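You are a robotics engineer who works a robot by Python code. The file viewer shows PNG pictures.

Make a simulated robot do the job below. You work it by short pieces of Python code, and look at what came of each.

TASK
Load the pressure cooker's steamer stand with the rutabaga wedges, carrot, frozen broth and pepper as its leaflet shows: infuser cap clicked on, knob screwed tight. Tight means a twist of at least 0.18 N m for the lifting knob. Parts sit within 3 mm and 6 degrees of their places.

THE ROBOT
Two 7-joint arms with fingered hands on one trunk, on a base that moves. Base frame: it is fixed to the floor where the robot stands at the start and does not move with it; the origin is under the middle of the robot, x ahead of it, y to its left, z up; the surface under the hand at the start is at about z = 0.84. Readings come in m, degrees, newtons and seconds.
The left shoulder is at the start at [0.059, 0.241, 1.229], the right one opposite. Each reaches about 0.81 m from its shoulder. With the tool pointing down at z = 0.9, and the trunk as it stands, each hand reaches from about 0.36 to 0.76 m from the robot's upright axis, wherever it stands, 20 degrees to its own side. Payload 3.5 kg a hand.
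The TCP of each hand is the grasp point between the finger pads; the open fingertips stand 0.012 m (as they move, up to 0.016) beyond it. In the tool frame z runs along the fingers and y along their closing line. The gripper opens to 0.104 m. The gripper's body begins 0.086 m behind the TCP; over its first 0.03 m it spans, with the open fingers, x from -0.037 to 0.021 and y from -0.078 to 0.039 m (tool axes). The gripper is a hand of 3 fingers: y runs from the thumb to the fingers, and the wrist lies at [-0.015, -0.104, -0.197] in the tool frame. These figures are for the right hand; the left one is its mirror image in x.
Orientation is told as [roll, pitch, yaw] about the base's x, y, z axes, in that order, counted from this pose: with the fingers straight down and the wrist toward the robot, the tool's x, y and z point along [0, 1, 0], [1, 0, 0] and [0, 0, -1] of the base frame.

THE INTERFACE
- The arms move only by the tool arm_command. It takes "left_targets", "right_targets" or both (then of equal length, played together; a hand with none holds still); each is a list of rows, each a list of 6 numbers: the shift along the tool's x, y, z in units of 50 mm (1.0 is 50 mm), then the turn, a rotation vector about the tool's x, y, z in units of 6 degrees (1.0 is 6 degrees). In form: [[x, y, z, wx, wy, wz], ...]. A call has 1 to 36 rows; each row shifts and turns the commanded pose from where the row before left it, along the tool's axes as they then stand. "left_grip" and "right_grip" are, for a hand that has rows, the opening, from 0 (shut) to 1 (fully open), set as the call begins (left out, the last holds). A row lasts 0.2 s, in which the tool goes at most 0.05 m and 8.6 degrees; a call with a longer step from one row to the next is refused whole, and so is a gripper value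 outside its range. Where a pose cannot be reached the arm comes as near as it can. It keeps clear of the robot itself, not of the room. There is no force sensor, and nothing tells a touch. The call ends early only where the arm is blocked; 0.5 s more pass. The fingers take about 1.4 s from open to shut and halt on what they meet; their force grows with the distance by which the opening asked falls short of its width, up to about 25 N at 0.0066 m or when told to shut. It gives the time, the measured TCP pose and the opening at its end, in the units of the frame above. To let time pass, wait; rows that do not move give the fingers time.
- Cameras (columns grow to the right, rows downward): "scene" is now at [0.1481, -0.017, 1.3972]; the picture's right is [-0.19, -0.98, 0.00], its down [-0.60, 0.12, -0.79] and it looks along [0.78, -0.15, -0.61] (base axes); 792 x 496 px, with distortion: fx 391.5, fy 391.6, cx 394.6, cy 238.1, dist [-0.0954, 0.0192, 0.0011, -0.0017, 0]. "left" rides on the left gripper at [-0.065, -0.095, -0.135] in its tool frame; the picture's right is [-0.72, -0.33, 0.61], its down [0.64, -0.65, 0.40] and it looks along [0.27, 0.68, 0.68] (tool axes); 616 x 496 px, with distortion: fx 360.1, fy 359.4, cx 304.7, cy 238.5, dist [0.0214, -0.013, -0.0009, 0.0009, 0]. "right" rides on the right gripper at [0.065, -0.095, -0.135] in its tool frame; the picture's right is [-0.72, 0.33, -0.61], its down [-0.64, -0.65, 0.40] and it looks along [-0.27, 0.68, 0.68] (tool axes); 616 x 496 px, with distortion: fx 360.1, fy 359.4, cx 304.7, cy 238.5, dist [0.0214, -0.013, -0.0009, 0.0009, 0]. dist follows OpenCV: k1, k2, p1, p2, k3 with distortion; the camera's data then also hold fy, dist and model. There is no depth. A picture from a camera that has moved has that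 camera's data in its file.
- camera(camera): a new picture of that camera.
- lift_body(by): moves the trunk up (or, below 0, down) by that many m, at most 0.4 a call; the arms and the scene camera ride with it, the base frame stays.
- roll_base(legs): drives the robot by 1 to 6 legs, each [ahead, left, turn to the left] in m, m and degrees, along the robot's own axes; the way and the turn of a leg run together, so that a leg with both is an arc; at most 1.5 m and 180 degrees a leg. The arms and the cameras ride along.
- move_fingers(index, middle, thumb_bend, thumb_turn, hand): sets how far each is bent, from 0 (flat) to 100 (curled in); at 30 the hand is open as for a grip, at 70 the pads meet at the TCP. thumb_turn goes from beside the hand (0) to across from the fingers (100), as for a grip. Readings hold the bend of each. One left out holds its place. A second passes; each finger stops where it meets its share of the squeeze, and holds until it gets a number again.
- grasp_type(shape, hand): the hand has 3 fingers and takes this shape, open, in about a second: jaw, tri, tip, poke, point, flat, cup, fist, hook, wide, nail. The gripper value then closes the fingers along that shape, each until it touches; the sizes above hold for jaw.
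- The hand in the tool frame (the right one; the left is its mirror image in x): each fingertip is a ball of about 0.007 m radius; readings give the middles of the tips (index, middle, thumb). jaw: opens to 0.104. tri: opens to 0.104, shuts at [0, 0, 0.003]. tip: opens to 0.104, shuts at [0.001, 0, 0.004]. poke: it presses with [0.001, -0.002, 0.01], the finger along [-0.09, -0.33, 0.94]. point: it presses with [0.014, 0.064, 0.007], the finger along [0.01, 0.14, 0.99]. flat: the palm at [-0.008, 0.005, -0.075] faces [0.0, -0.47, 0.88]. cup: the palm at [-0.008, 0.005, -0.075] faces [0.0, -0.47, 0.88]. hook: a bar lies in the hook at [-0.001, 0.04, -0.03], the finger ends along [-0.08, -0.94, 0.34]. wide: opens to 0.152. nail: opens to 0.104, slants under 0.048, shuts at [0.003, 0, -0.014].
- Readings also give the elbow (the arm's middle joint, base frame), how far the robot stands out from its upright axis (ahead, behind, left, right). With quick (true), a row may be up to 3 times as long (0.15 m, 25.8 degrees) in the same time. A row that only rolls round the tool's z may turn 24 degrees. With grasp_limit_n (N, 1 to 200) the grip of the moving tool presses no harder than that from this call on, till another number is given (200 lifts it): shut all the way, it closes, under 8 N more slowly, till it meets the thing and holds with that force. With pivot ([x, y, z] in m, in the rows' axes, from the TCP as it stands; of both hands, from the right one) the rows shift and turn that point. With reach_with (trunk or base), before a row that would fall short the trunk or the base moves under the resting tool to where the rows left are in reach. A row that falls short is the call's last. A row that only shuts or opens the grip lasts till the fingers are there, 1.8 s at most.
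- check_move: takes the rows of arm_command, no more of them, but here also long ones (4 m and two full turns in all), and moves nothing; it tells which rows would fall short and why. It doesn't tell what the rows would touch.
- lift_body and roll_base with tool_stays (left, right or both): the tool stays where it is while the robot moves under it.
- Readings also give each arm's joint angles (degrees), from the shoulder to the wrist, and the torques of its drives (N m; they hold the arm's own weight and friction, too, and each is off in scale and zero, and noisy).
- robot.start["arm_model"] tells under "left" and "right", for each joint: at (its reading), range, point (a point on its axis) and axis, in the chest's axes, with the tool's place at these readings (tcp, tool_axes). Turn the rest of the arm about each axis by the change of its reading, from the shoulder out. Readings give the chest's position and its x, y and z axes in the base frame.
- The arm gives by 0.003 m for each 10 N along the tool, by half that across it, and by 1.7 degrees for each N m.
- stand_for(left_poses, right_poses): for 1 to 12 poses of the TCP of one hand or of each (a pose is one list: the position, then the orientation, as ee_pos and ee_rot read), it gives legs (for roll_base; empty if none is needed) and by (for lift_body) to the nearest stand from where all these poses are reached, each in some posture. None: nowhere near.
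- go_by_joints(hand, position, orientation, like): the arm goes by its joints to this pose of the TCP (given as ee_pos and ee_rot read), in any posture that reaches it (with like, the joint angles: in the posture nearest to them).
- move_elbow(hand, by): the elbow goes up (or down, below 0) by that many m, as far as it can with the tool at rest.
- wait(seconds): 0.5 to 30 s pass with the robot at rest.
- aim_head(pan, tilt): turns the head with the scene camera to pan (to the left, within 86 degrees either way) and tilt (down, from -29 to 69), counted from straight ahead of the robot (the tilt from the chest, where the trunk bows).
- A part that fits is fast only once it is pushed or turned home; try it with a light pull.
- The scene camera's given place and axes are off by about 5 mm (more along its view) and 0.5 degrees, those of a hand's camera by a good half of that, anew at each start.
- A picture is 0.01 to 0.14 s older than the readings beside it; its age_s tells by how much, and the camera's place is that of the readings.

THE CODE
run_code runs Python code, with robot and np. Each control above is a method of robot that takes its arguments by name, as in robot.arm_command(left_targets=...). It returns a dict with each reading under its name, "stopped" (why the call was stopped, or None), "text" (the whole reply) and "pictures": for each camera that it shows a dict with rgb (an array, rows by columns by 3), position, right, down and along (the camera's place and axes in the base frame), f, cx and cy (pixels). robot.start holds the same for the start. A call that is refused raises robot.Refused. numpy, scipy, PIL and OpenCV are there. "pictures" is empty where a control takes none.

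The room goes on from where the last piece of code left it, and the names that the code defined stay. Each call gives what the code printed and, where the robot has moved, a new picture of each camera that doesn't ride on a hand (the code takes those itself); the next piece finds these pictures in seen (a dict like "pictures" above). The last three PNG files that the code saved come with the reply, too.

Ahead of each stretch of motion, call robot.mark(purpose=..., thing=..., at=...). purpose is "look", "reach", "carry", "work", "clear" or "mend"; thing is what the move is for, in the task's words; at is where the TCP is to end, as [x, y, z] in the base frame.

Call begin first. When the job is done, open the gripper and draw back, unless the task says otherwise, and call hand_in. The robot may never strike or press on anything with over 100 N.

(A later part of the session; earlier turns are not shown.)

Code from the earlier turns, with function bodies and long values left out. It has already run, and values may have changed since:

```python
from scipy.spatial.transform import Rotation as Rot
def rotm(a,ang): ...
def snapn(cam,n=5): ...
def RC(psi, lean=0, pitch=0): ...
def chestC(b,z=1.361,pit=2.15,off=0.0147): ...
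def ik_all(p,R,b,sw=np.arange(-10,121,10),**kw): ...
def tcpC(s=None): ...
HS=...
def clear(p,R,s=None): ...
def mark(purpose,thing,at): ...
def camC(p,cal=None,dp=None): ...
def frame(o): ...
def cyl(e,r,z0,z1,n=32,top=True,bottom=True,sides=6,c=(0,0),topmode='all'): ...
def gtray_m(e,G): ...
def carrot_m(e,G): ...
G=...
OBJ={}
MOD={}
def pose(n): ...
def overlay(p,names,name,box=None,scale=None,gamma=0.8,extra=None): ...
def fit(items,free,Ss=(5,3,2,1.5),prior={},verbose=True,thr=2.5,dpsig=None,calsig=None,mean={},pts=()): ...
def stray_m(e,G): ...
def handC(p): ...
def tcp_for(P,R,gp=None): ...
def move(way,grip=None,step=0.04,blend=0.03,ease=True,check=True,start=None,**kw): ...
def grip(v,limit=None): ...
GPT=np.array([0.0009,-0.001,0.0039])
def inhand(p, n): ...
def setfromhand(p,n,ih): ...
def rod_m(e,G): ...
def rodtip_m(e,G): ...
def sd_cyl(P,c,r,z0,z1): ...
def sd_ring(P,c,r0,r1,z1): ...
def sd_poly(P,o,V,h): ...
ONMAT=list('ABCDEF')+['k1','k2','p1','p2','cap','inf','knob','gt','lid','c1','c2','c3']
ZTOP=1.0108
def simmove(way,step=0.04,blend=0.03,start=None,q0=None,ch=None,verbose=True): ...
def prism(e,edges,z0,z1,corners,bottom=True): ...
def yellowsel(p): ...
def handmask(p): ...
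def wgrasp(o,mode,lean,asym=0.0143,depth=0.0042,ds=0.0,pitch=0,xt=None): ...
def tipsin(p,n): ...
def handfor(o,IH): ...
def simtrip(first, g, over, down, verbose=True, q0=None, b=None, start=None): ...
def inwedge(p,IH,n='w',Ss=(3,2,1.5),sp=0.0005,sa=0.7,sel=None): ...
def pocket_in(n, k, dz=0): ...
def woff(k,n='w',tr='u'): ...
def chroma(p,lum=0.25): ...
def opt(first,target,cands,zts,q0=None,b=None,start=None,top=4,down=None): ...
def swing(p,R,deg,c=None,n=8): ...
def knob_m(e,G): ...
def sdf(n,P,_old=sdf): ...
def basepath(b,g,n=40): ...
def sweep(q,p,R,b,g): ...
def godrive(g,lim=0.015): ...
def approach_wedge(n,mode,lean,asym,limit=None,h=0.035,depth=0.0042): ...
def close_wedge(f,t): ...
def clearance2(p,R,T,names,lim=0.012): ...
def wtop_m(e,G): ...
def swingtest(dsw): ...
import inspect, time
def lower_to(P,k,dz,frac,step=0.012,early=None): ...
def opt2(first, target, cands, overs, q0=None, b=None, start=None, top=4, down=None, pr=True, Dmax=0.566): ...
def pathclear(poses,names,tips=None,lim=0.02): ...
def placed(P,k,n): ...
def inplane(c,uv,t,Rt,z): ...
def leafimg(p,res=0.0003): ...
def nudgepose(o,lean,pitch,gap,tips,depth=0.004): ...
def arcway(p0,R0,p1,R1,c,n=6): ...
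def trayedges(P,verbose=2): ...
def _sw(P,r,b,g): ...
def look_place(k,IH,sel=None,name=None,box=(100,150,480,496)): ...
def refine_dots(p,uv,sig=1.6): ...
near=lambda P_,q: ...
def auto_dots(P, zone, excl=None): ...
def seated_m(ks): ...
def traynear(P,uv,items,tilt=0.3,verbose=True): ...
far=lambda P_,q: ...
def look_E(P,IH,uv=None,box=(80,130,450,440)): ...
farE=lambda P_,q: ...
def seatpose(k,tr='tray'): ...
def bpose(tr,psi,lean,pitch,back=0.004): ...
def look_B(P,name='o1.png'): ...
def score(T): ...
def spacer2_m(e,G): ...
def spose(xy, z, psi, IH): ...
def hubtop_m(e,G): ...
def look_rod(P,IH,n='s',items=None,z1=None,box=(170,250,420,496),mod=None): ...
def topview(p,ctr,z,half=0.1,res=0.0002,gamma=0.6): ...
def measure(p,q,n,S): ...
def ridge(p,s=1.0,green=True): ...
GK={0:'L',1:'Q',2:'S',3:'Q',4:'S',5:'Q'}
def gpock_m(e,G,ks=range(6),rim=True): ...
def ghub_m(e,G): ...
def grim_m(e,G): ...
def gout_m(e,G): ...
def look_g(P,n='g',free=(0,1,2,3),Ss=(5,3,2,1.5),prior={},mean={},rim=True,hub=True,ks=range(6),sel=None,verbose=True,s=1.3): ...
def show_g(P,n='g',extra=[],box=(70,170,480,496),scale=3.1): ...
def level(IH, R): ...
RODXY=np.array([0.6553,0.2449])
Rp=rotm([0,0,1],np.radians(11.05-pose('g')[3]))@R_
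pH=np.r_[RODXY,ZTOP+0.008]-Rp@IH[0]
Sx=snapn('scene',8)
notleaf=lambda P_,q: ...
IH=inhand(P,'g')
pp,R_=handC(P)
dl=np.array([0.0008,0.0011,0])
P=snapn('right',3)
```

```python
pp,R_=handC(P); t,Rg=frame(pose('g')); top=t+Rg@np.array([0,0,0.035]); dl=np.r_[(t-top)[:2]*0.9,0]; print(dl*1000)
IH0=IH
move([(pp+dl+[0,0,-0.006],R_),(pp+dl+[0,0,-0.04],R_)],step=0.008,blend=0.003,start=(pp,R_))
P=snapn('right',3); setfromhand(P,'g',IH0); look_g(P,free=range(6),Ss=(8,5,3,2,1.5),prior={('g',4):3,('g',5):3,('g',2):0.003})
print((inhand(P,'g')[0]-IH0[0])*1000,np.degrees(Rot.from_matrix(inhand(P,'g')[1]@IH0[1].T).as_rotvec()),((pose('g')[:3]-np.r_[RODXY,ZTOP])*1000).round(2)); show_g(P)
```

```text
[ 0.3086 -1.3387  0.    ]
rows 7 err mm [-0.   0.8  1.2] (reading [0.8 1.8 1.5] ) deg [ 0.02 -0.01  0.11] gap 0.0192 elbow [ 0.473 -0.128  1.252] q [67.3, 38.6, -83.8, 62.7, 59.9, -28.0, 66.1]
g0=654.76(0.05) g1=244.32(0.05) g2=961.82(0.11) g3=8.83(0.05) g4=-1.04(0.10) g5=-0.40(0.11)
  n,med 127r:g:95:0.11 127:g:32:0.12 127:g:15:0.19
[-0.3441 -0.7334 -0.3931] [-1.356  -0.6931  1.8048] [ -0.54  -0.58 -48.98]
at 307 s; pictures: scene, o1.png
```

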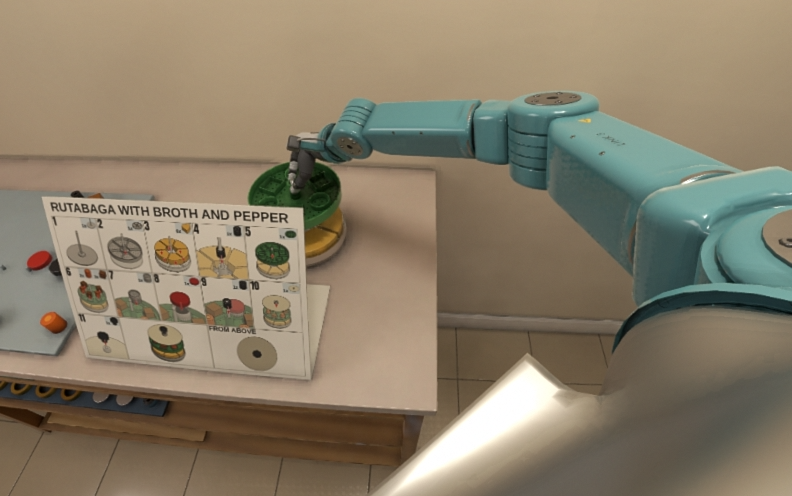

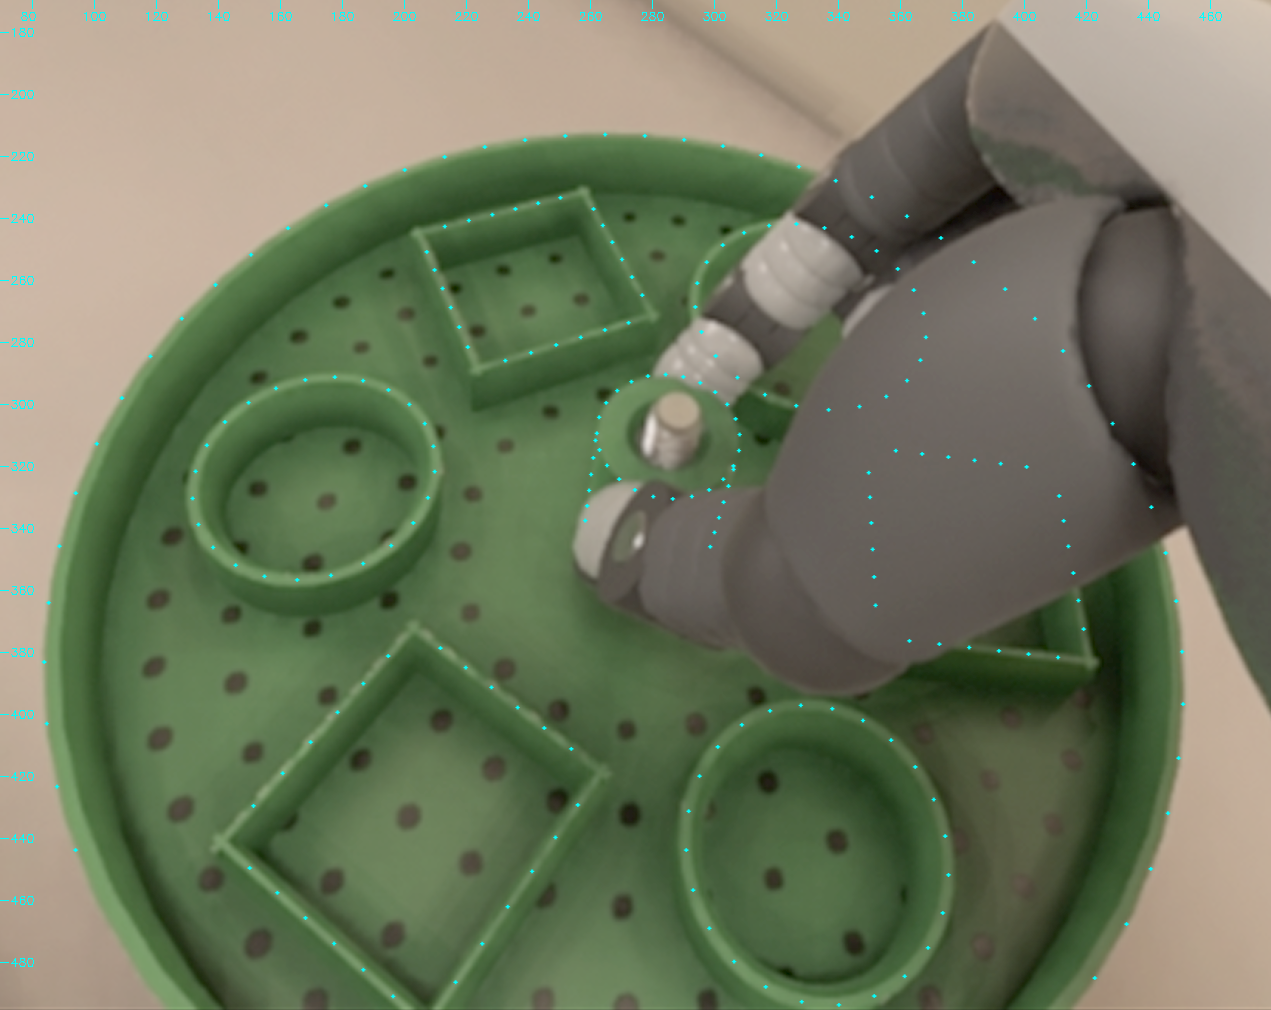

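```python
pp,R_=handC(P); IH=inhand(P,'g'); p2,R2_=swing(pp,R_,2.3,c=pose('g')[:2],n=1)[0]; p2=p2+[0,-0.0003,0.9185-pose('g')[2]]
move([(p2+[0,0,0.008],R2_),(p2,R2_)],step=0.009,start=(pp,R_))
P=snapn('right',3); setfromhand(P,'g',IH); look_g(P,free=range(6),Ss=(8,5,3,2,1.5),prior={('g',4):3,('g',5):3,('g',2):0.003})
print((inhand(P,'g')[0]-IH[0])*1000,np.degrees(Rot.from_matrix(inhand(P,'g')[1]@IH[1].T).as_rotvec())); show_g(P)
```

```text
rows 6 err mm [ 2.9  0.5 -0.9] (reading [0.8 0.7 1.8] ) deg [ 0.11 -0.18 -0.04] gap 0.0192 elbow [ 0.464 -0.111  1.231] q [63.8, 34.1, -84.3, 52.4, 70.7, -21.3, 51.6]
g0=657.35(0.05) g1=245.51(0.06) g2=917.42(0.11) g3=10.00(0.05) g4=-0.03(0.10) g5=0.07(0.12)
  n,med 128r:g:93:0.16 128:g:32:0.13 128:g:14:0.25
[ 0.7916 -0.0666  0.6327] [-0.3183  1.0846  1.0795]
at 309 s; pictures: scene, o1.png
```

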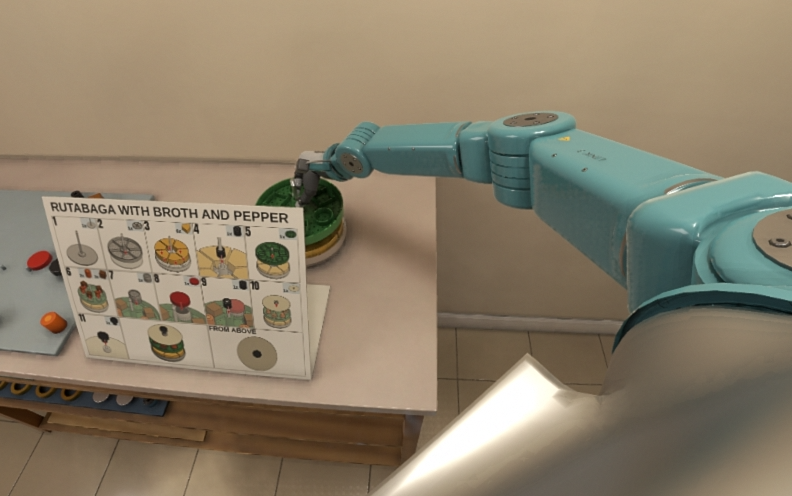

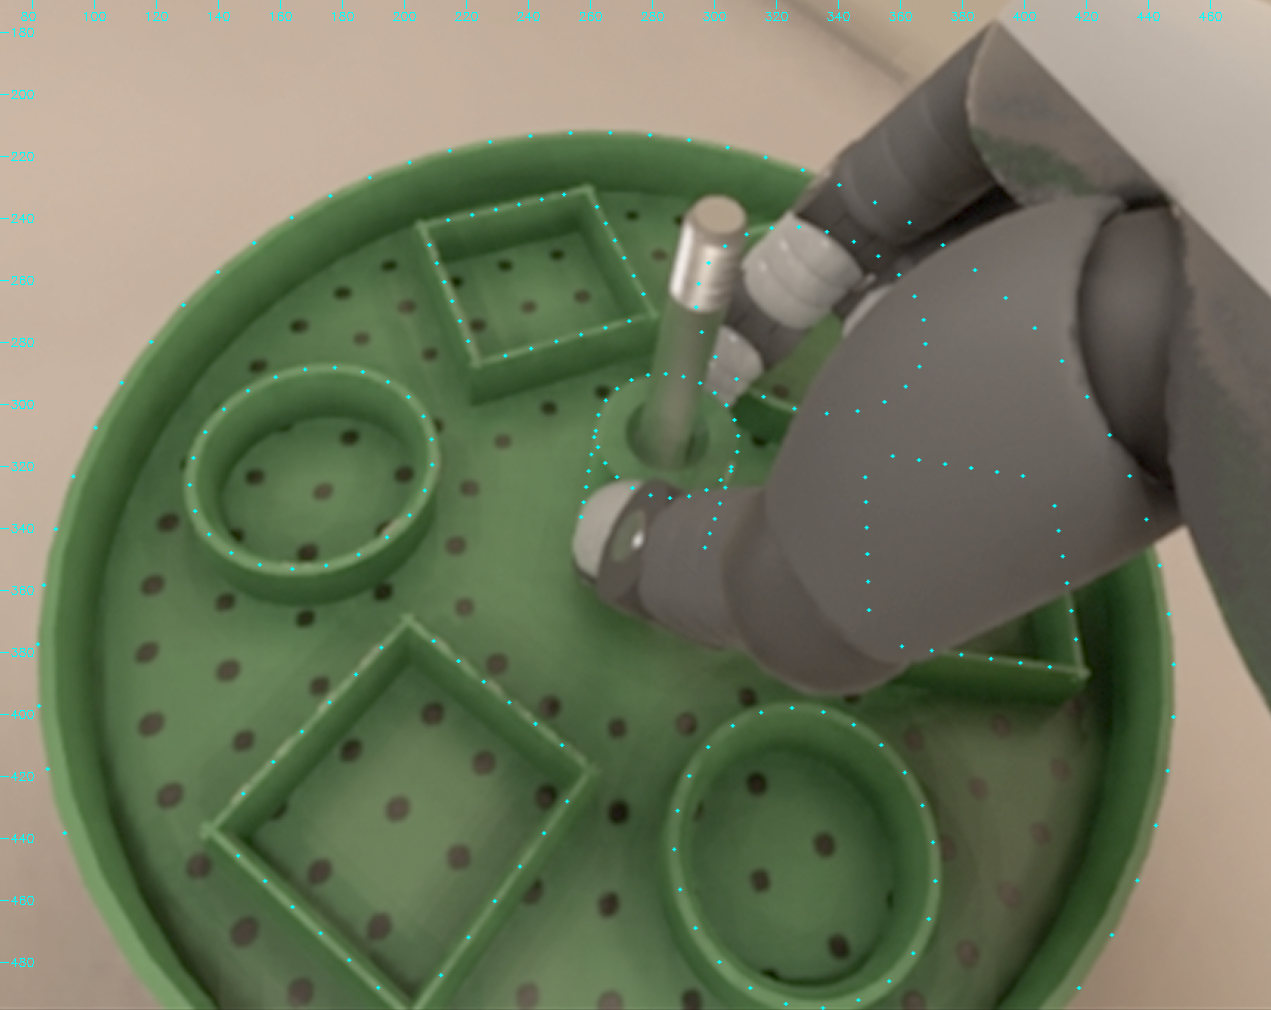

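```python
pp,R_=handC(P); mark('clear','green tray',pp)
grip(0.42)
P=snapn('right',4); look_g(P,free=range(6),Ss=(8,5,3,2,1.5),prior={('g',4):3,('g',5):3,('g',2):0.003}); PG5=P
o=pose('g'); OBJ['stand']=[o[0],o[1],0.8417,0,0,0]
fit([(P,'stand',rodtip_m),(P,'stand',lambda e,G:cyl(e,G['r_r'],0.125,G['r_h']-0.004,sides=20,top=False,bottom=False))],[('stand',0),('stand',1),('stand',2)],Ss=(5,3,2,1.5),prior={('stand',0):0.0004,('stand',1):0.0004,('stand',2):0.004})
print('rod tip over the green tray bottom',(pose('stand')[2]+G['r_h']-o[2])*1000)
show_g(P,extra=[('stand',rodtip_m)]); ONMAT.remove('gt')
```

```text
gap 0.0448 bend [53.0, 93.0, 53.0, 100.0] tips [[-0.0001, 0.0292, 0.0036], [-0.0086, -0.0034, -0.0481], [0.0003, -0.0302, 0.003]]
g0=654.31(0.06) g1=245.37(0.05) g2=917.19(0.10) g3=10.12(0.06) g4=0.02(0.09) g5=0.13(0.11)
  n,med 129r:g:89:0.11 129:g:34:0.18 129:g:26:0.16
stand0=654.33(0.32) stand1=245.20(0.24) stand2=840.17(0.44)
  n,med 129:stand:5:0.18 129:stand:24:0.37
rod tip over the green tray bottom 92.25372042272461
at 310 s; pictures: scene, o1.png
```

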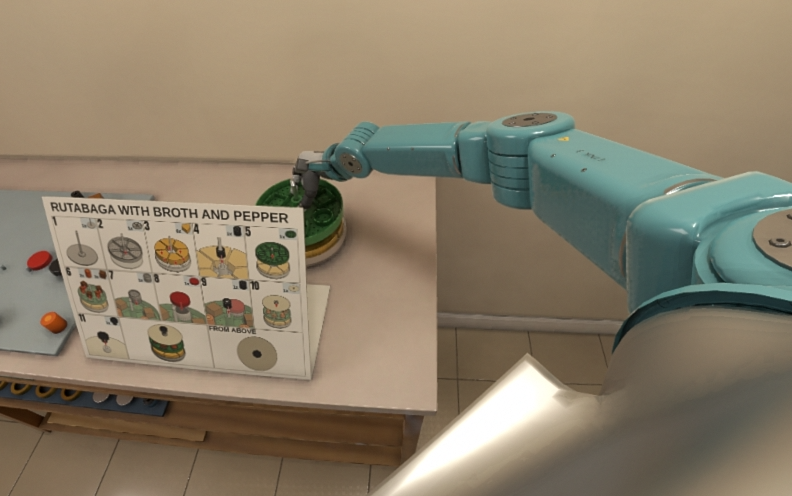

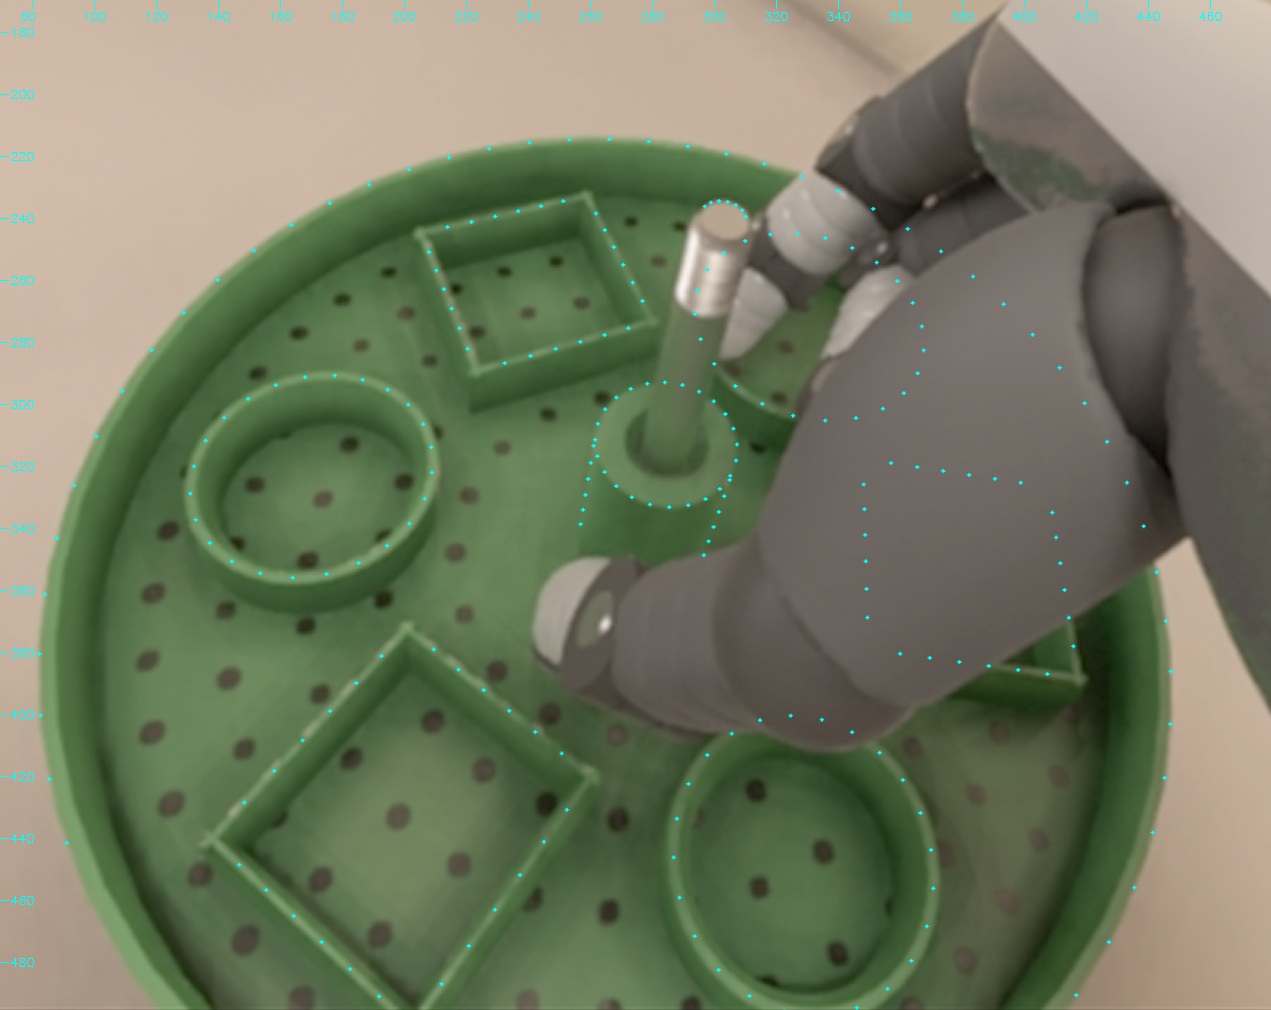

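```python
OBJ['green']=[0.6552,0.2451,0.9178,10.1,0,0]; MOD['green']=gtray_m
def gpocket(k,n='green',dz=0):
    t,R=frame(pose(n)); a=np.radians(60*k); c=t+R@np.array([0.056*np.cos(a),0.056*np.sin(a),0.003]); o=pose(n)
    return np.array([c[0],c[1],c[2]+dz,o[3]+60*k,o[4],o[5]])
def feas(p,R,b,sws=(75,90,105)):
    so=[s for s in ik_all(p,R,np.array(b),sw=sws,z=1.356) if s['q'][5]<-18]
    if not so or so[0]['D']>0.555: return None
    return max(min(clear(p,R,s)[0]/0.03,s['m']/20,1.3) for s in so)
t0=time.time(); res=[]
for b in [(0.015,v,h) for v in(0.3,0.4,0.5,0.6) for h in(15,30,45,60)]:
    row={}
    for n in ('k1','k2','inf'):
        best=[]
        for psi in(-90,-60,-30,0,30):
          for lean in(0,15):
            R=RC(psi,lean); f=feas(tcp_for(pose(n)[:3]+[0,0,0.024],R,GPT),R,b)
            if f is not None: best.append((round(f,2),psi,lean))
        row[n]=max(best) if best else None
    for k in(2,4,0):
        best=[]
        for psi in(-30,0,30,60,90):
          for lean in(0,15):
            R=RC(psi,lean); f=feas(tcp_for(gpocket(k)[:3]+[0,0,0.024],R,GPT),R,b)
            if f is not None: best.append((round(f,2),psi,lean))
        row[k]=max(best) if best else None
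    print(b,{k:(None if v is None else (float(v[0]),v[1],v[2])) for k,v in row.items()})
print(time.time()-t0)
```

```text
(0.015, 0.3, 15) {'k1': None, 'k2': None, 'inf': None, 2: (-0.17, 30, 15), 4: (0.8, 60, 0), 0: (1.2, 0, 15)}
(0.015, 0.3, 30) {'k1': None, 'k2': None, 'inf': None, 2: (1.1, 90, 0), 4: (1.3, 90, 0), 0: (1.3, 60, 0)}
(0.015, 0.3, 45) {'k1': None, 'k2': (1.06, 30, 0), 'inf': None, 2: (1.3, 90, 15), 4: (1.3, 90, 15), 0: (1.3, 60, 15)}
(0.015, 0.3, 60) {'k1': (-0.37, 0, 15), 'k2': (1.3, 0, 0), 'inf': None, 2: (1.3, 90, 15), 4: (1.3, 90, 15), 0: (1.3, 90, 0)}
(0.015, 0.4, 15) {'k1': None, 'k2': (0.19, 30, 0), 'inf': None, 2: (-0.17, 30, 15), 4: (0.8, 60, 0), 0: (1.27, 0, 0)}
(0.015, 0.4, 30) {'k1': (-1.9, 30, 15), 'k2': (1.16, 30, 0), 'inf': None, 2: (1.1, 90, 0), 4: (1.3, 90, 0), 0: (1.3, 60, 0)}
(0.015, 0.4, 45) {'k1': (1.1, -30, 15), 'k2': (1.3, 0, 0), 'inf': (-1.3, 0, 15), 2: (1.3, 90, 15), 4: (1.3, 90, 0), 0: (1.3, 60, 0)}
(0.015, 0.4, 60) {'k1': (0.8, -30, 0), 'k2': (1.18, 0, 0), 'inf': (-0.23, -30, 15), 2: (1.21, 90, 15), 4: (1.0, 90, 0), 0: (1.3, 90, 0)}
(0.015, 0.5, 15) {'k1': (-0.37, 0, 15), 'k2': (1.17, 30, 0), 'inf': None, 2: (-0.17, 30, 15), 4: (0.5, 30, 15), 0: (1.2, 0, 0)}
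(0.015, 0.5, 30) {'k1': (1.1, -30, 15), 'k2': (1.3, 0, 0), 'inf': (-1.2, 0, 15), 2: (1.1, 90, 0), 4: (0.8, 60, 0), 0: (1.3, 30, 0)}
(0.015, 0.5, 45) {'k1': (0.97, -60, 0), 'k2': (1.18, 0, 0), 'inf': (0.47, -30, 0), 2: (1.3, 90, 15), 4: (0.8, 60, 0), 0: (1.3, 60, 0)}
(0.015, 0.5, 60) {'k1': (0.55, -90, 15), 'k2': (1.17, 30, 0), 'inf': (0.92, -60, 0), 2: (1.1, 90, 15), 4: (0.66, 60, 0), 0: (1.17, 60, 0)}
(0.015, 0.6, 15) {'k1': (1.1, -30, 15), 'k2': (1.3, 0, 0), 'inf': (0.67, -30, 15), 2: (-0.17, 30, 15), 4: (0.17, 0, 15), 0: (1.1, -30, 0)}
(0.015, 0.6, 30) {'k1': (1.07, -30, 0), 'k2': (1.17, 30, 0), 'inf': (0.87, -60, 15), 2: (-0.17, 30, 15), 4: (0.17, 0, 15), 0: (1.3, 30, 0)}
(0.015, 0.6, 45) {'k1': (0.53, -30, 0), 'k2': (1.14, 30, 0), 'inf': (1.0, -60, 0), 2: (1.1, 90, 0), 4: (0.17, 0, 15), 0: (1.17, 30, 0)}
(0.015, 0.6, 60) {'k1': (0.99, -90, 15), 'k2': (0.79, 30, 0), 'inf': (0.5, -30, 0), 2: (0.9, 90, 0), 4: (0.07, 0, 15), 0: (0.84, 30, 0)}
1.978743314743042
at 310 s; pictures: none, as the robot has not moved
```

```python
HS.append(((0,0,0.0),0.04))
from scipy.spatial.transform import Slerp
def mixR(R0,R1,t): return Slerp([0,1],Rot.from_matrix([R0,R1]))(t).as_matrix()
def hop(start,target,zt,du=0.0,h0=0.075,h1=0.075,f=(0.15,0.85)):
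    (p0,R0),(p1,R1)=start,target
    a=p0*(1-f[0])+p1*f[0]; b=p0*(1-f[1])+p1*f[1]
    return [(p0+[0,0,h0],R0),(np.r_[a[0]+du,a[1],zt],mixR(R0,R1,0.25)),(np.r_[b[0]+du,b[1],zt],mixR(R0,R1,0.8)),(p1+[0,0,h1],R1)]
def simhop(q0,b,start,target,zts=(1.10,1.14,1.18),dus=(0,),**kw):
    best=None
    for zt in zts:
      for du in dus:
        way=hop(start,target,zt,du,**kw); a=simmove(way+[target],blend=0.05,start=start,q0=q0,ch=chestC(np.array(b)) if b is not None else None,verbose=False)
        P=np.array([p for p,R in a['poses']]); a['way']=way; a['zt']=zt; a['du']=du
        a['s']=min(a['m']/20,a['leaf']/0.03,a['wall']/0.04,1.2)-(5 if a['err']>0.002 else 0)-max(0,a['dq']-22)*0.03-max(0,a['q2']-88)*0.03-max(0,35-a['q'][3])*0.04-max(0,20-abs(a['q'][5]))*0.03-max(0,10-np.abs(a['Q'][:,5]).min())*0.03-0.0003*np.abs(np.diff(a['Q'],axis=0)).sum()
        if best is None or a['s']>best['s']: best=a
    return best
def desc(a): return 's %.2f zt %.2f leaf %.3f m %d(j%d) q2 %d dq %d err %.4f q %s'%(a['s'],a['zt'],a['leaf'],a['m'],a['j'],a['q2'],a['dq'],a['err'],a['q'].round().astype(int))
pp,R_=handC(PG5); ex=R_[:,0]*[1,1,0]; ex/=np.linalg.norm(ex)
first=[(pp+[0,0,0.012]-0.012*ex,R_),(pp+[0,0,0.04]-0.025*ex,R_),(pp+[0,0,0.10]-0.025*ex,R_)]
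def gp_round(P,psi,lean,h=0.024): R=RC(psi,lean); return tcp_for(np.array(P[:3])+[0,0,h],R,GPT),R
HELD=[0.03]; t0=time.time(); out=[]
for g in [(0.015,0.38,45),(0.015,0.43,42),(0.015,0.43,50),(0.015,0.35,55)]:
  for lean in (10,18):
    tg=gp_round(pose('k2'),0,lean)
    o=opt2(first,tg,[g],[(1.18,None,0),(1.19,10,20,0.1,-0.1)],start=(pp,R_),pr=False)
    if not o: continue
    T=o[0]; q=T['q']; cur=tg; line=['%.2f'%T['s']]; ss=[T['s']]
    for tgs in ([gp_round(gpocket(4),ps,lean) for ps in(45,60,75)],[gp_round(pose('k1'),ps,lean) for ps in(-45,-30,-15)],[gp_round(gpocket(2),ps,lean) for ps in(60,75,90)]):
        c=[(simhop(q,g,cur,t,zts=(1.14,1.18)),t) for t in tgs]; a,t=max(c,key=lambda x:x[0]['s']); q=a['q']; cur=t; ss.append(a['s']); line.append('psi %d '%round(np.degrees(np.arctan2(t[1][1,1],t[1][0,1])))+desc(a))
    print(g,lean,'min %.2f'%min(ss)); [print('    ',l) for l in line]
print(time.time()-t0)
```

```text
(0.015, 0.38, 45) 10 min -1.01
     -0.18
     psi 45 s -1.01 zt 1.18 leaf 0.021 m 0(j3) q2 113 dq 15 err 0.0000 q [ 105   98 -147   83  151  -21  -61]
     psi -15 s -0.92 zt 1.14 leaf 0.007 m 0(j3) q2 110 dq 19 err 0.0000 q [ 59   6 -91  49  27 -74 126]
     psi 90 s 0.03 zt 1.18 leaf 0.013 m 15(j5) q2 94 dq 17 err 0.0000 q [ 59  77 -95  68 148 -49 -86]
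(0.015, 0.38, 45) 18 min -1.06
     -0.17
     psi 75 s -1.06 zt 1.18 leaf 0.020 m 0(j5) q2 106 dq 31 err 0.0000 q [ 45  78 -88  49 163 -62 -90]
     psi -15 s -1.05 zt 1.18 leaf -0.003 m 0(j5) q2 108 dq 24 err 0.0000 q [ 45   9 -65  59   1 -75 121]
     psi 90 s -0.42 zt 1.18 leaf -0.001 m 16(j6) q2 93 dq 18 err 0.0000 q [ 29  67 -44  55 124 -70 -75]
(0.015, 0.43, 42) 10 min -1.19
     -0.19
     psi 75 s -1.17 zt 1.18 leaf 0.027 m 0(j5) q2 108 dq 33 err 0.0000 q [ 43  82 -87  54 163 -56 -97]
     psi -15 s -1.19 zt 1.14 leaf 0.007 m 0(j5) q2 110 dq 30 err 0.0000 q [ 40   8 -57  63  -3 -82 109]
     psi 90 s 0.04 zt 1.18 leaf 0.013 m 5(j6) q2 77 dq 15 err 0.0000 q [  8  56   2  63  95 -80 -74]
(0.015, 0.43, 42) 18 min -1.00
     -0.20
     psi 75 s -0.96 zt 1.18 leaf 0.020 m 0(j5) q2 106 dq 25 err 0.0000 q [ 46  73 -90  35 164 -72 -94]
     psi -15 s -1.00 zt 1.18 leaf -0.003 m 0(j5) q2 107 dq 23 err 0.0000 q [ 45  16 -73  70   5 -78 125]
     psi 90 s -0.43 zt 1.18 leaf -0.001 m 19(j6) q2 94 dq 19 err 0.0000 q [ 38  68 -59  48 132 -73 -83]
(0.015, 0.43, 50) 10 min -7.19
     -0.24
     psi 60 s -7.19 zt 1.14 leaf -0.007 m 0(j4) q2 133 dq 33 err 0.0147 q [ 153  133 -132   68   90  -74  -62]
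     psi -30 s -1.16 zt 1.18 leaf 0.014 m 8(j4) q2 133 dq 19 err 0.0000 q [  78   11 -132   66   63  -71  159]
     psi 60 s -1.38 zt 1.18 leaf 0.007 m 4(j3) q2 134 dq 22 err 0.0000 q [ 152  134 -143   85   86  -64  -44]
(0.015, 0.43, 50) 18 min -6.93
     -0.24
     psi 75 s -6.93 zt 1.14 leaf -0.007 m 0(j3) q2 127 dq 29 err 0.0141 q [ 168  123 -146   45   95  -89  -79]
     psi -30 s -1.49 zt 1.18 leaf 0.012 m 0(j7) q2 126 dq 25 err 0.0000 q [  77   14 -132   73   52  -72  171]
     psi 60 s -1.46 zt 1.18 leaf 0.015 m 0(j7) q2 130 dq 22 err 0.0000 q [ 155  130 -147   76   95  -68  -47]
(0.015, 0.35, 55) 10 min -1.28
     -0.20
     psi 60 s -1.28 zt 1.18 leaf 0.027 m 1(j4) q2 125 dq 18 err 0.0000 q [ 117  116 -143   80  129  -39  -62]
     psi -15 s -1.09 zt 1.14 leaf 0.007 m 3(j3) q2 122 dq 20 err 0.0000 q [ 59  16 -89  56  29 -78 131]
     psi 75 s -0.66 zt 1.18 leaf 0.014 m 5(j5) q2 111 dq 20 err 0.0000 q [  93   94 -137   84  159  -30  -81]
(0.015, 0.35, 55) 18 min -1.30
     -0.19
     psi 60 s -1.30 zt 1.18 leaf 0.020 m 0(j4) q2 124 dq 18 err 0.0000 q [ 136  122 -146   69  118  -58  -58]
     psi -30 s -1.29 zt 1.18 leaf 0.012 m 1(j3) q2 125 dq 20 err 0.0000 q [  64   12 -105   53   40  -78  154]
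     psi 90 s -0.90 zt 1.14 leaf 0.008 m 0(j5) q2 106 dq 24 err 0.0000 q [  55   83 -101   65  163  -55  -91]
18.989763975143433
at 310 s; pictures: none, as the robot has not moved
```

```python
def roundtrip(first,start,picks,cands,overs,places,cands2,overs2,top=2,held=0.035):
    global HELD
    res=[]
    for lab,tg in picks:
        HELD=[0.03]; o=opt2(first,tg,cands,overs,start=start,pr=False)
        if not o: print(lab,'none'); continue
        T=o[0]; print('pick',lab,'%.2f g %s over %s m %d leaf %.3f wall %.3f rod %.3f q2 %d dq %d'%(T['s'],T['g'],T['zt'],T['m'],T['leaf'],T['wall'],T['rod'],T['q2'],T['dq']),T['q'].round())
        HELD=[held]
        for lab2,t2 in places(lab):
            o2=opt2([(tg[0]+[0,0,0.09],tg[1])],t2,cands2,overs2,q0=T['q'],b=np.array(T['g']),start=tg,pr=False)
            if not o2: print('    ',lab2,'none'); continue
            U=o2[0]; print('     place',lab2,'%.2f g %s over %s m %d leaf %.3f wall %.3f rod %.3f q2 %d dq %d'%(U['s'],U['g'],U['zt'],U['m'],U['leaf'],U['wall'],U['rod'],U['q2'],U['dq']),U['q'].round())
            res.append((min(T['s'],U['s']),lab,lab2,T,U))
    return sorted(res,key=lambda r:-r[0])
t0=time.time()
r=roundtrip(first,(pp,R_),[((ps,10),gp_round(pose('k2'),ps,10)) for ps in(0,15)],[(u,v,h) for u in(-0.15,-0.25) for v in(0.45,0.55,0.65) for h in(30,42)],[(1.18,None,0),(1.19,15,15,0.15,0)],
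  lambda lab:[((k,ps),gp_round(gpocket(k),ps,lab[1])) for k,ps in((4,40),(4,60),(2,70),(2,90))],[(0.015,v,h) for v in(-0.08,0.0,0.08) for h in(42,55)],[(1.18,None,0)])
print(time.time()-t0)
```

```text
pick (0, 10) 1.03 g [-0.15, 0.45, 42] over (1.19, 15, 15, 0.15, 0) m 38 leaf 0.033 wall 0.137 rod 0.142 q2 45 dq 9 [ 62.  25. -99.  70.  26. -63. 119.]
     place (4, 40) 0.40 g [0.015, -0.08, 42] over (1.18, None, 0) m 41 leaf 0.015 wall 0.207 rod 0.131 q2 38 dq 13 [ 70.  26. -93.  50.  64. -31.  44.]
     place (4, 60) 0.95 g [0.015, 0.0, 42] over (1.18, None, 0) m 42 leaf 0.032 wall 0.212 rod 0.132 q2 51 dq 15 [ 68.  40. -91.  59.  96. -29.  -4.]
     place (2, 70) 0.72 g [0.015, 0.08, 42] over (1.18, None, 0) m 41 leaf 0.026 wall 0.209 rod 0.136 q2 49 dq 14 [ 66.  37. -87.  54. 105. -34. -22.]
     place (2, 90) -0.63 g [0.015, 0.08, 55] over (1.18, None, 0) m 36 leaf -0.010 wall 0.170 rod 0.137 q2 67 dq 17 [ 64.  54. -89.  58. 128. -41. -53.]
pick (15, 10) 0.84 g [-0.25, 0.45, 42] over (1.18, None, 0) m 40 leaf 0.027 wall 0.168 rod 0.129 q2 46 dq 12 [ 62.  22. -93.  42.  40. -35.  82.]
     place (4, 40) 0.43 g [0.015, -0.08, 42] over (1.18, None, 0) m 40 leaf 0.015 wall 0.207 rod 0.133 q2 37 dq 9 [ 69.  26. -91.  50.  63. -32.  43.]
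     place (4, 60) 0.81 g [0.015, 0.0, 42] over (1.18, None, 0) m 40 leaf 0.027 wall 0.212 rod 0.133 q2 50 dq 12 [ 66.  40. -87.  59.  93. -31.  -4.]
     place (2, 70) 0.77 g [0.015, 0.08, 42] over (1.18, None, 0) m 40 leaf 0.026 wall 0.209 rod 0.136 q2 47 dq 11 [ 65.  37. -83.  54. 102. -36. -22.]
     place (2, 90) 0.52 g [0.015, 0.08, 55] over (1.18, None, 0) m 40 leaf 0.021 wall 0.170 rod 0.137 q2 66 dq 14 [ 61.  54. -83.  58. 123. -43. -51.]
6.382766008377075
at 310 s; pictures: none, as the robot has not moved
```

```python
_sdf1=sdf
def sdf(n,P):
    if n in('ghub','grim','gwalls'):
        t=pose('green')
        if n=='ghub': return sd_cyl(P,t,0.0111,0,t[2]+0.040)
        if n=='grim': return sd_ring(P,t,0.0875,0.09,t[2]+0.0195)
        d=np.full(len(P),9.)
        for k in range(6):
            o=gpocket(k)
            if GK[k]=='Q':
                a=0.0186; oo=o.copy(); d=np.minimum(d,sd_poly(P,oo,np.array([[-a,-a],[a,-a],[a,a],[-a,a]]),0.013))
            else: d=np.minimum(d,sd_cyl(P,o,0.0247 if GK[k]=='L' else 0.0199,0,o[2]+0.013))
        return d
    return _sdf1(n,P)
OBJ['tray'][:2]=OBJ['green'][:2]
tipo=np.array([[0,0.026,0.004],[-0.0087,-0.003,-0.048],[0,-0.027,0.003]])
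for k,ps in((4,50),(4,60),(2,60),(2,70),(2,80)):
    print(k,ps,clearance2(*gp_round(gpocket(k,dz=0.001),ps,10),tipo,['ghub','rod','grim','gwalls'],lim=0.015))
_,lab,lab2,T,U=[x for x in r if x[1]==(0,10) and x[2]==(4,60)][0]
pK,RK=gp_round(pose('k2'),0,10)
print(pathclear(T['a']['poses'][1:],['rod','ghub']),clearance2(pK,RK,tipo,[n for n in ONMAT if n!='k2'],lim=0.03))
mark('clear','green tray',T['way'][-1][0])
HELD=[0.03]
move(T['way'],step=0.04,blend=0.03,start=(pp,R_))
mark('reach','carrot',pK)
godrive(T['g'])
a=simmove([(pK+[0,0,0.12],RK),(pK,RK)],step=0.045)
```

```text
4 50 [(3.7, 'thumb', 'grim'), (6.6, 'thumb', 'gwalls'), (7.1, 'index', 'gwalls'), (8.1, 'index', 'ghub'), (10.8, 'index', 'rod')]
4 60 [(3.3, 'thumb', 'grim'), (4.7, 'index', 'ghub'), (5.5, 'index', 'rod'), (6.6, 'thumb', 'gwalls'), (7.1, 'index', 'gwalls')]
2 60 [(6.6, 'thumb', 'gwalls'), (7.1, 'index', 'gwalls'), (12.6, 'index', 'grim')]
2 70 [(6.6, 'thumb', 'gwalls'), (7.1, 'index', 'gwalls'), (9.6, 'index', 'grim')]
2 80 [(6.3, 'thumb', 'gwalls'), (7.1, 'index', 'gwalls'), (7.2, 'index', 'grim'), (12.1, 'thumb', 'rod')]
[(15.4, ('thumb', 'ghub')), (16.9, ('index', 'ghub'))] []
rows 8 err mm [ 0.9 -2.5 -0.5] (reading [ 0.5 -0.8 -1. ] ) deg [ 0.22 -0.11  0.01] gap 0.045 elbow [ 0.488 -0.118  1.356] q [91.8, 39.6, -85.0, 66.4, 63.7, -62.1, 63.9]
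sweep clearance leaf, wall, rod [0.074 0.137 0.141]
base [-0.145  0.46  41.1  ]
sim q [  63.   26. -100.   73.   26.  -64.  120.] err 0.0000 margin 38 (j6) leaf 0.033 wall 0.284 q2max 41 dq 10 elb [0.29 0.38 1.21]
at 315 s; pictures: scene
```

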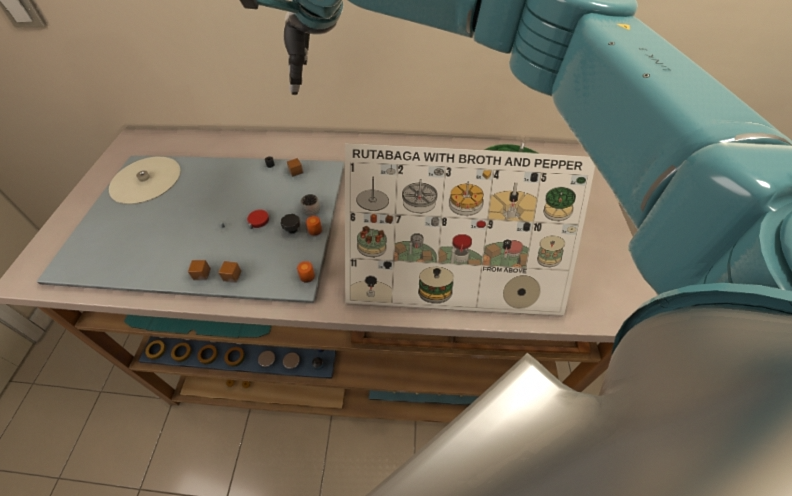

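```python
move([(pK+[0.01,0,0.13],RK),(pK+[0,0,0.035],RK)],step=0.045,grasp_limit_n=10)
P=snapn('right',3); OBJ['c']=list(pose('k2'))[:4]; MOD['c']=carrot_m; PK0=P
fit([(P,'c')],[('c',0),('c',1),('c',2),'k_r','k_h'],Ss=(6,4,2.5,1.5),prior={('c',2):0.0008,'k_r':0.001,'k_h':0.002}); print(pose('k2'))
overlay(P,['c'],'o1.png',box=(170,230,400,460),scale=5,gamma=0.7)
```

```text
rows 9 err mm [ 2.2  0.2 -2.8] (reading [ 3.2  1.4 -1.9] ) deg [-0.04 -0.35 -0.08] gap 0.045 elbow [0.307 0.374 1.226] q [65.8, 28.0, -98.8, 78.7, 27.8, -68.5, 118.7]
c0=395.43(0.44) c1=675.41(0.27) c2=851.48(0.80) k_r=14.94(0.24) k_h=30.78(0.87)
  n,med 130:c:23:0.10
[0.3952 0.6766 0.8515 0.    ]
at 318 s; pictures: scene, o1.png
```

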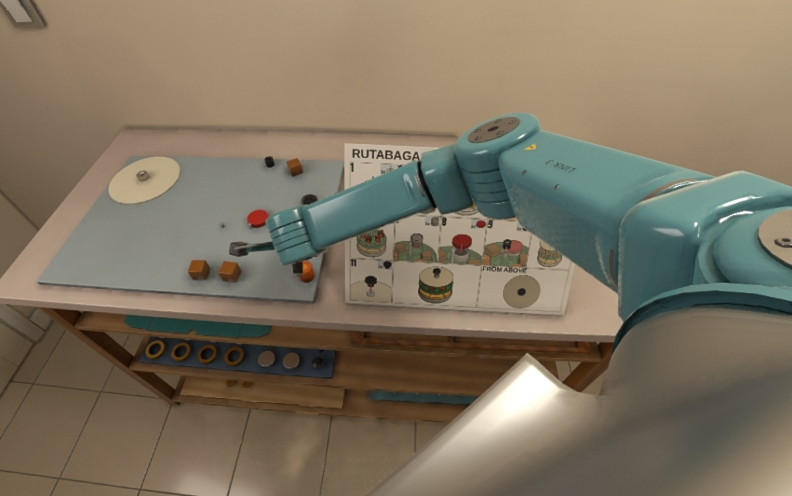

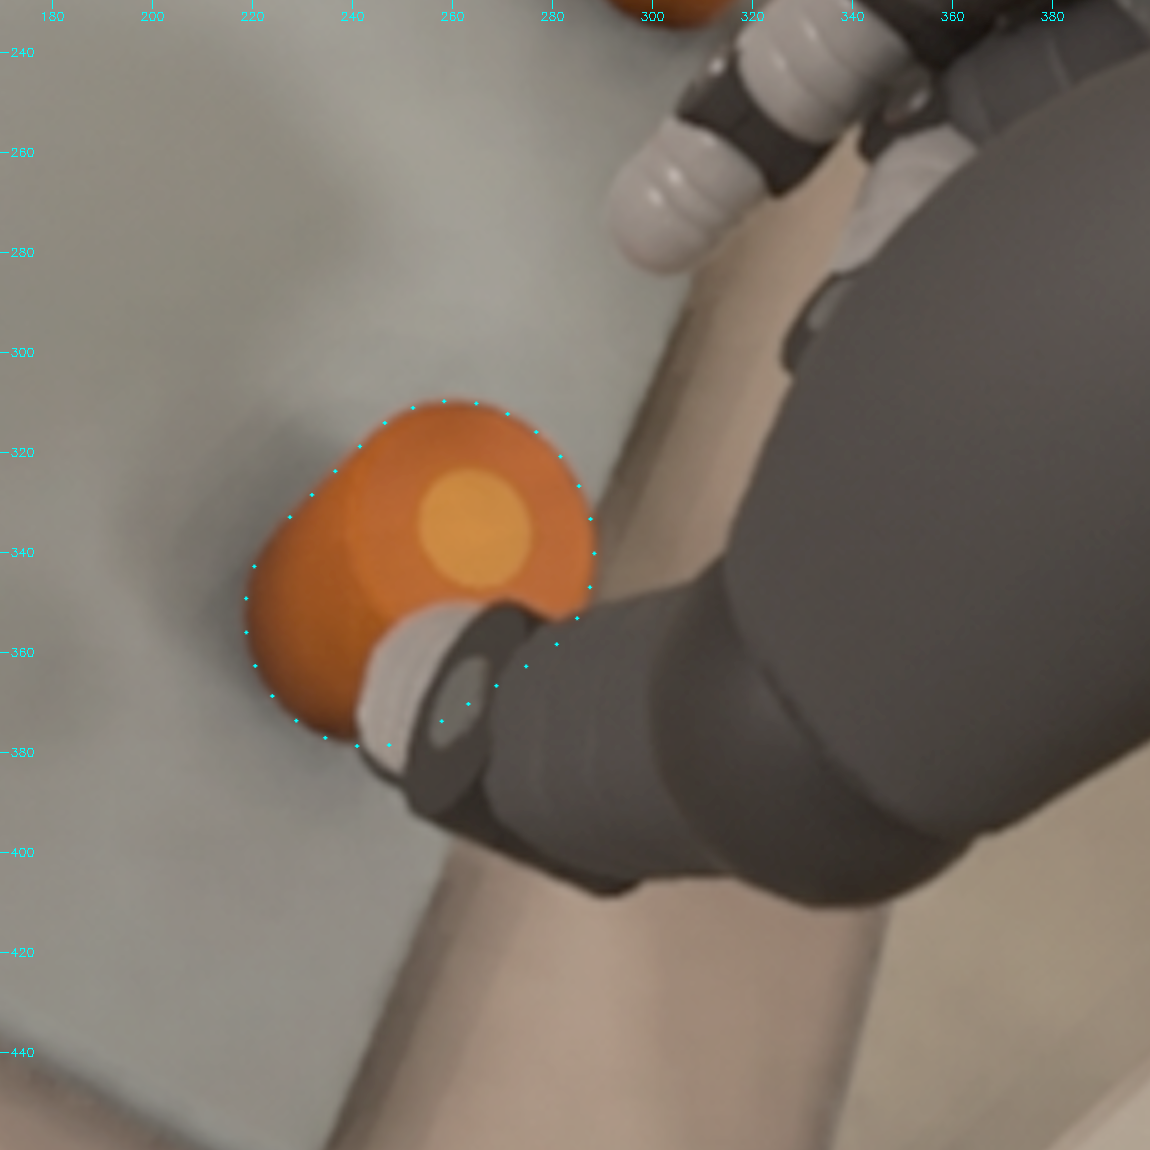

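```python
def ballsin(p,n):
    pp,R_=handC(p); t,Ro=frame(pose(n)); y=R_[:,1].copy(); y[2]=0; y/=np.linalg.norm(y); s=np.cross([0,0,1],y); out=[]
    for T in p['st']['right_fingertips']:
        q=pp+R_@np.array(T)-t; out.append((np.array([q@s,q@y,q[2]])*1000).round(1).tolist())
    q=pp+R_@GPT-t; print('  index,middle,thumb s,y,h',out,' pinch point',(np.array([q@s,q@y,q[2]])*1000).round(1))
pK,RK=gp_round(pose('c'),0,10)
move([(pK+[0,0,0.014],RK),(pK,RK)],step=0.014,start=handC(P))
P=snapn('right',3); fit([(P,'c')],[('c',0),('c',1),('c',2)],Ss=(4,2.5,1.5),prior={('c',2):0.0008}); ballsin(P,'c'); PK1=P
overlay(P,['c'],'o1.png',box=(190,220,400,420),scale=5,gamma=0.7)
```

```text
rows 4 err mm [-0.7 -1.4  2.3] (reading [0.8 1.1 0.6] ) deg [-0.09  0.2  -0.09] gap 0.045 elbow [0.294 0.383 1.211] q [62.5, 26.0, -98.8, 73.5, 25.9, -64.9, 119.2]
c0=395.19(0.29) c1=675.04(0.13) c2=851.94(0.45)
  n,med 131:c:26:0.11
  index,middle,thumb s,y,h [[-2.1, 29.7, 25.9], [-19.8, -3.5, 74.2], [-1.8, -29.7, 26.7]]  pinch point [-1.  -0.5 25.9]
at 319 s; pictures: scene, o1.png
```

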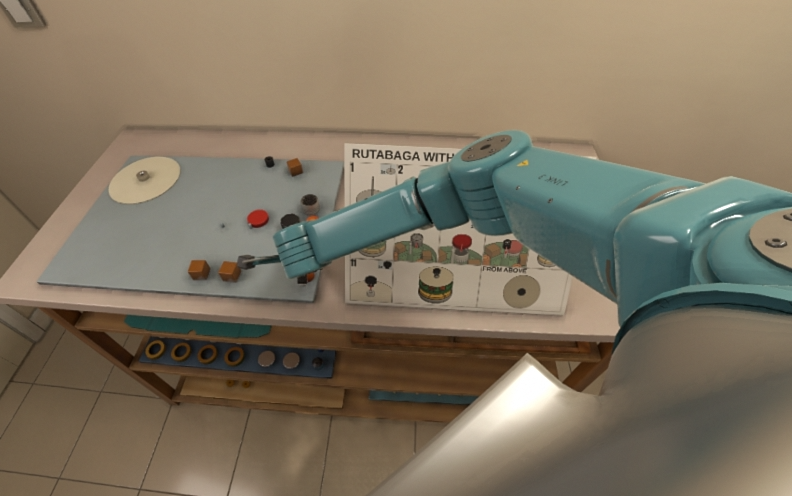

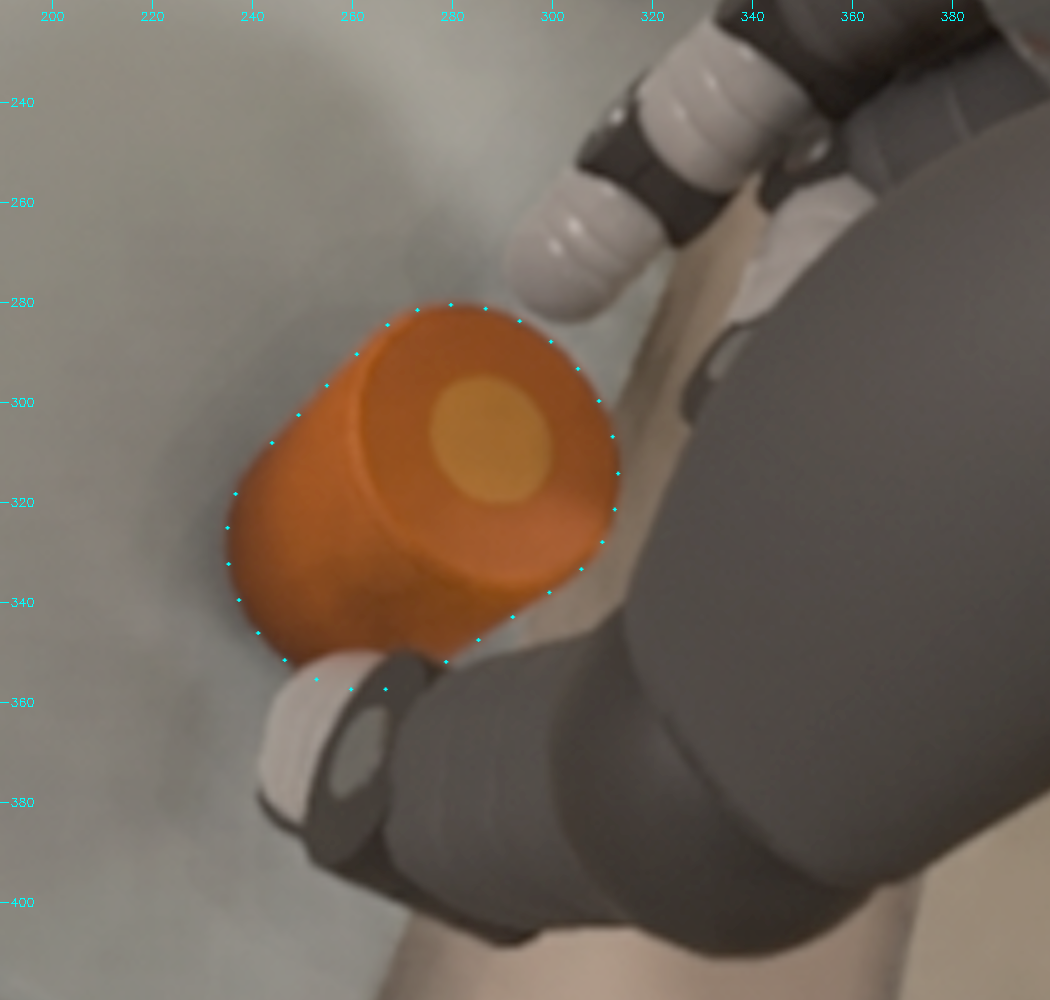

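```python
pp,R_=handC(P)
move([(pp+[0.0003,0.0016,-0.0022],R_)],start=(pp,R_))
grip(0.0,10)
P=snapn('right',3); z=OBJ['c'][2]; OBJ['c']=list(pose('c'))[:4]+[0,0]
C5=[('c',0),('c',1),('c',2),('c',4),('c',5)]
fit([(P,'c')],C5,Ss=(6,4,2.5,1.5),prior={('c',2):0.0008,('c',4):1,('c',5):1},mean={('c',2):0.8515}); ballsin(P,'c'); IH=inhand(P,'c'); pp,R_=handC(P)
pP,RP=spose(gpocket(4)[:2],gpocket(4)[2],60,IH)
mark('carry','carrot',pP)
move([(pp+[0,0,0.035],R_)],step=0.015,start=(pp,R_))
P=snapn('right',3); setfromhand(P,'c',IH)
fit([(P,'c')],C5,Ss=(5,2.5,1.5),prior={('c',2):0.0005,('c',4):2,('c',5):2}); print((inhand(P,'c')[0]-IH[0])*1000); IH=inhand(P,'c')
overlay(P,['c'],'o1.png',box=(190,220,400,420),scale=5,gamma=0.7)
pp,R_=handC(P); HELD=[0.035]; pP,RP=spose(gpocket(4)[:2],gpocket(4)[2],60,IH)
o2=opt2([(pp+[0.01,0,0.07],R_)],(pP,RP),[(0.015,v,h) for v in(-0.05,0.0,0.05) for h in(42,50)],[(1.18,None,0),(1.18,40,10)],start=(pp,R_),top=4)
```

```text
rows 1 err mm [-0.9  1.3  1.8] (reading [ 0.6  1.  -0.4] ) deg [-0.03 -0.01  0.02] gap 0.045 elbow [0.292 0.381 1.208] q [62.3, 25.6, -98.7, 72.8, 25.9, -64.7, 119.1]
gap 0.0271 bend [60.0, 96.0, 61.0, 100.0] tips [[-0.0003, 0.0203, 0.004], [-0.0087, -0.0036, -0.0517], [0.0001, -0.0187, 0.0034]]
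c0=397.49(0.44) c1=676.05(0.20) c2=851.94(0.64) c4=0.44(0.59) c5=0.19(0.88)
  n,med 132:c:15:0.12
  index,middle,thumb s,y,h [[-0.2, 17.9, 25.3], [-18.1, -5.8, 78.8], [0.0, -21.1, 26.0]]  pinch point [ 0.9 -3.4 25.6]
rows 4 err mm [ 1.6 -0.8 -3.6] (reading [ 1.8  0.2 -3.9] ) deg [-0.02  0.06 -0.06] gap 0.0265 elbow [0.302 0.377 1.23 ] q [65.9, 28.3, -98.5, 79.1, 28.4, -68.6, 118.2]
c0=398.85(0.39) c1=674.91(0.21) c2=883.43(0.47) c4=0.26(0.69) c5=0.49(1.26)
  n,med 133:c:14:0.07
[-0.3325 -0.1629 -0.1286]
1.12 g [ 0.015 -0.05  42.   ] over (1.18, 40, 10) m 41 leaf 0.037 wall 0.210 rod 0.132 err 0.0000 q2 43 dq 13 q [ 67.  31. -85.  49.  92. -32.  -5.]
1.11 g [ 0.015 -0.05  42.   ] over (1.18, None, 0) m 41 leaf 0.037 wall 0.216 rod 0.132 err 0.0000 q2 44 dq 14 q [ 68.  31. -88.  49.  94. -31.  -5.]
0.91 g [ 0.015  0.    42.   ] over (1.18, 40, 10) m 41 leaf 0.030 wall 0.210 rod 0.132 err 0.0000 q2 52 dq 13 q [ 67.  42. -90.  61.  92. -29.  -1.]
0.86 g [ 0.015  0.    42.   ] over (1.18, None, 0) m 41 leaf 0.029 wall 0.216 rod 0.132 err 0.0000 q2 52 dq 14 q [ 68.  41. -92.  61.  94. -28.  -1.]
at 323 s; pictures: scene, o1.png
```

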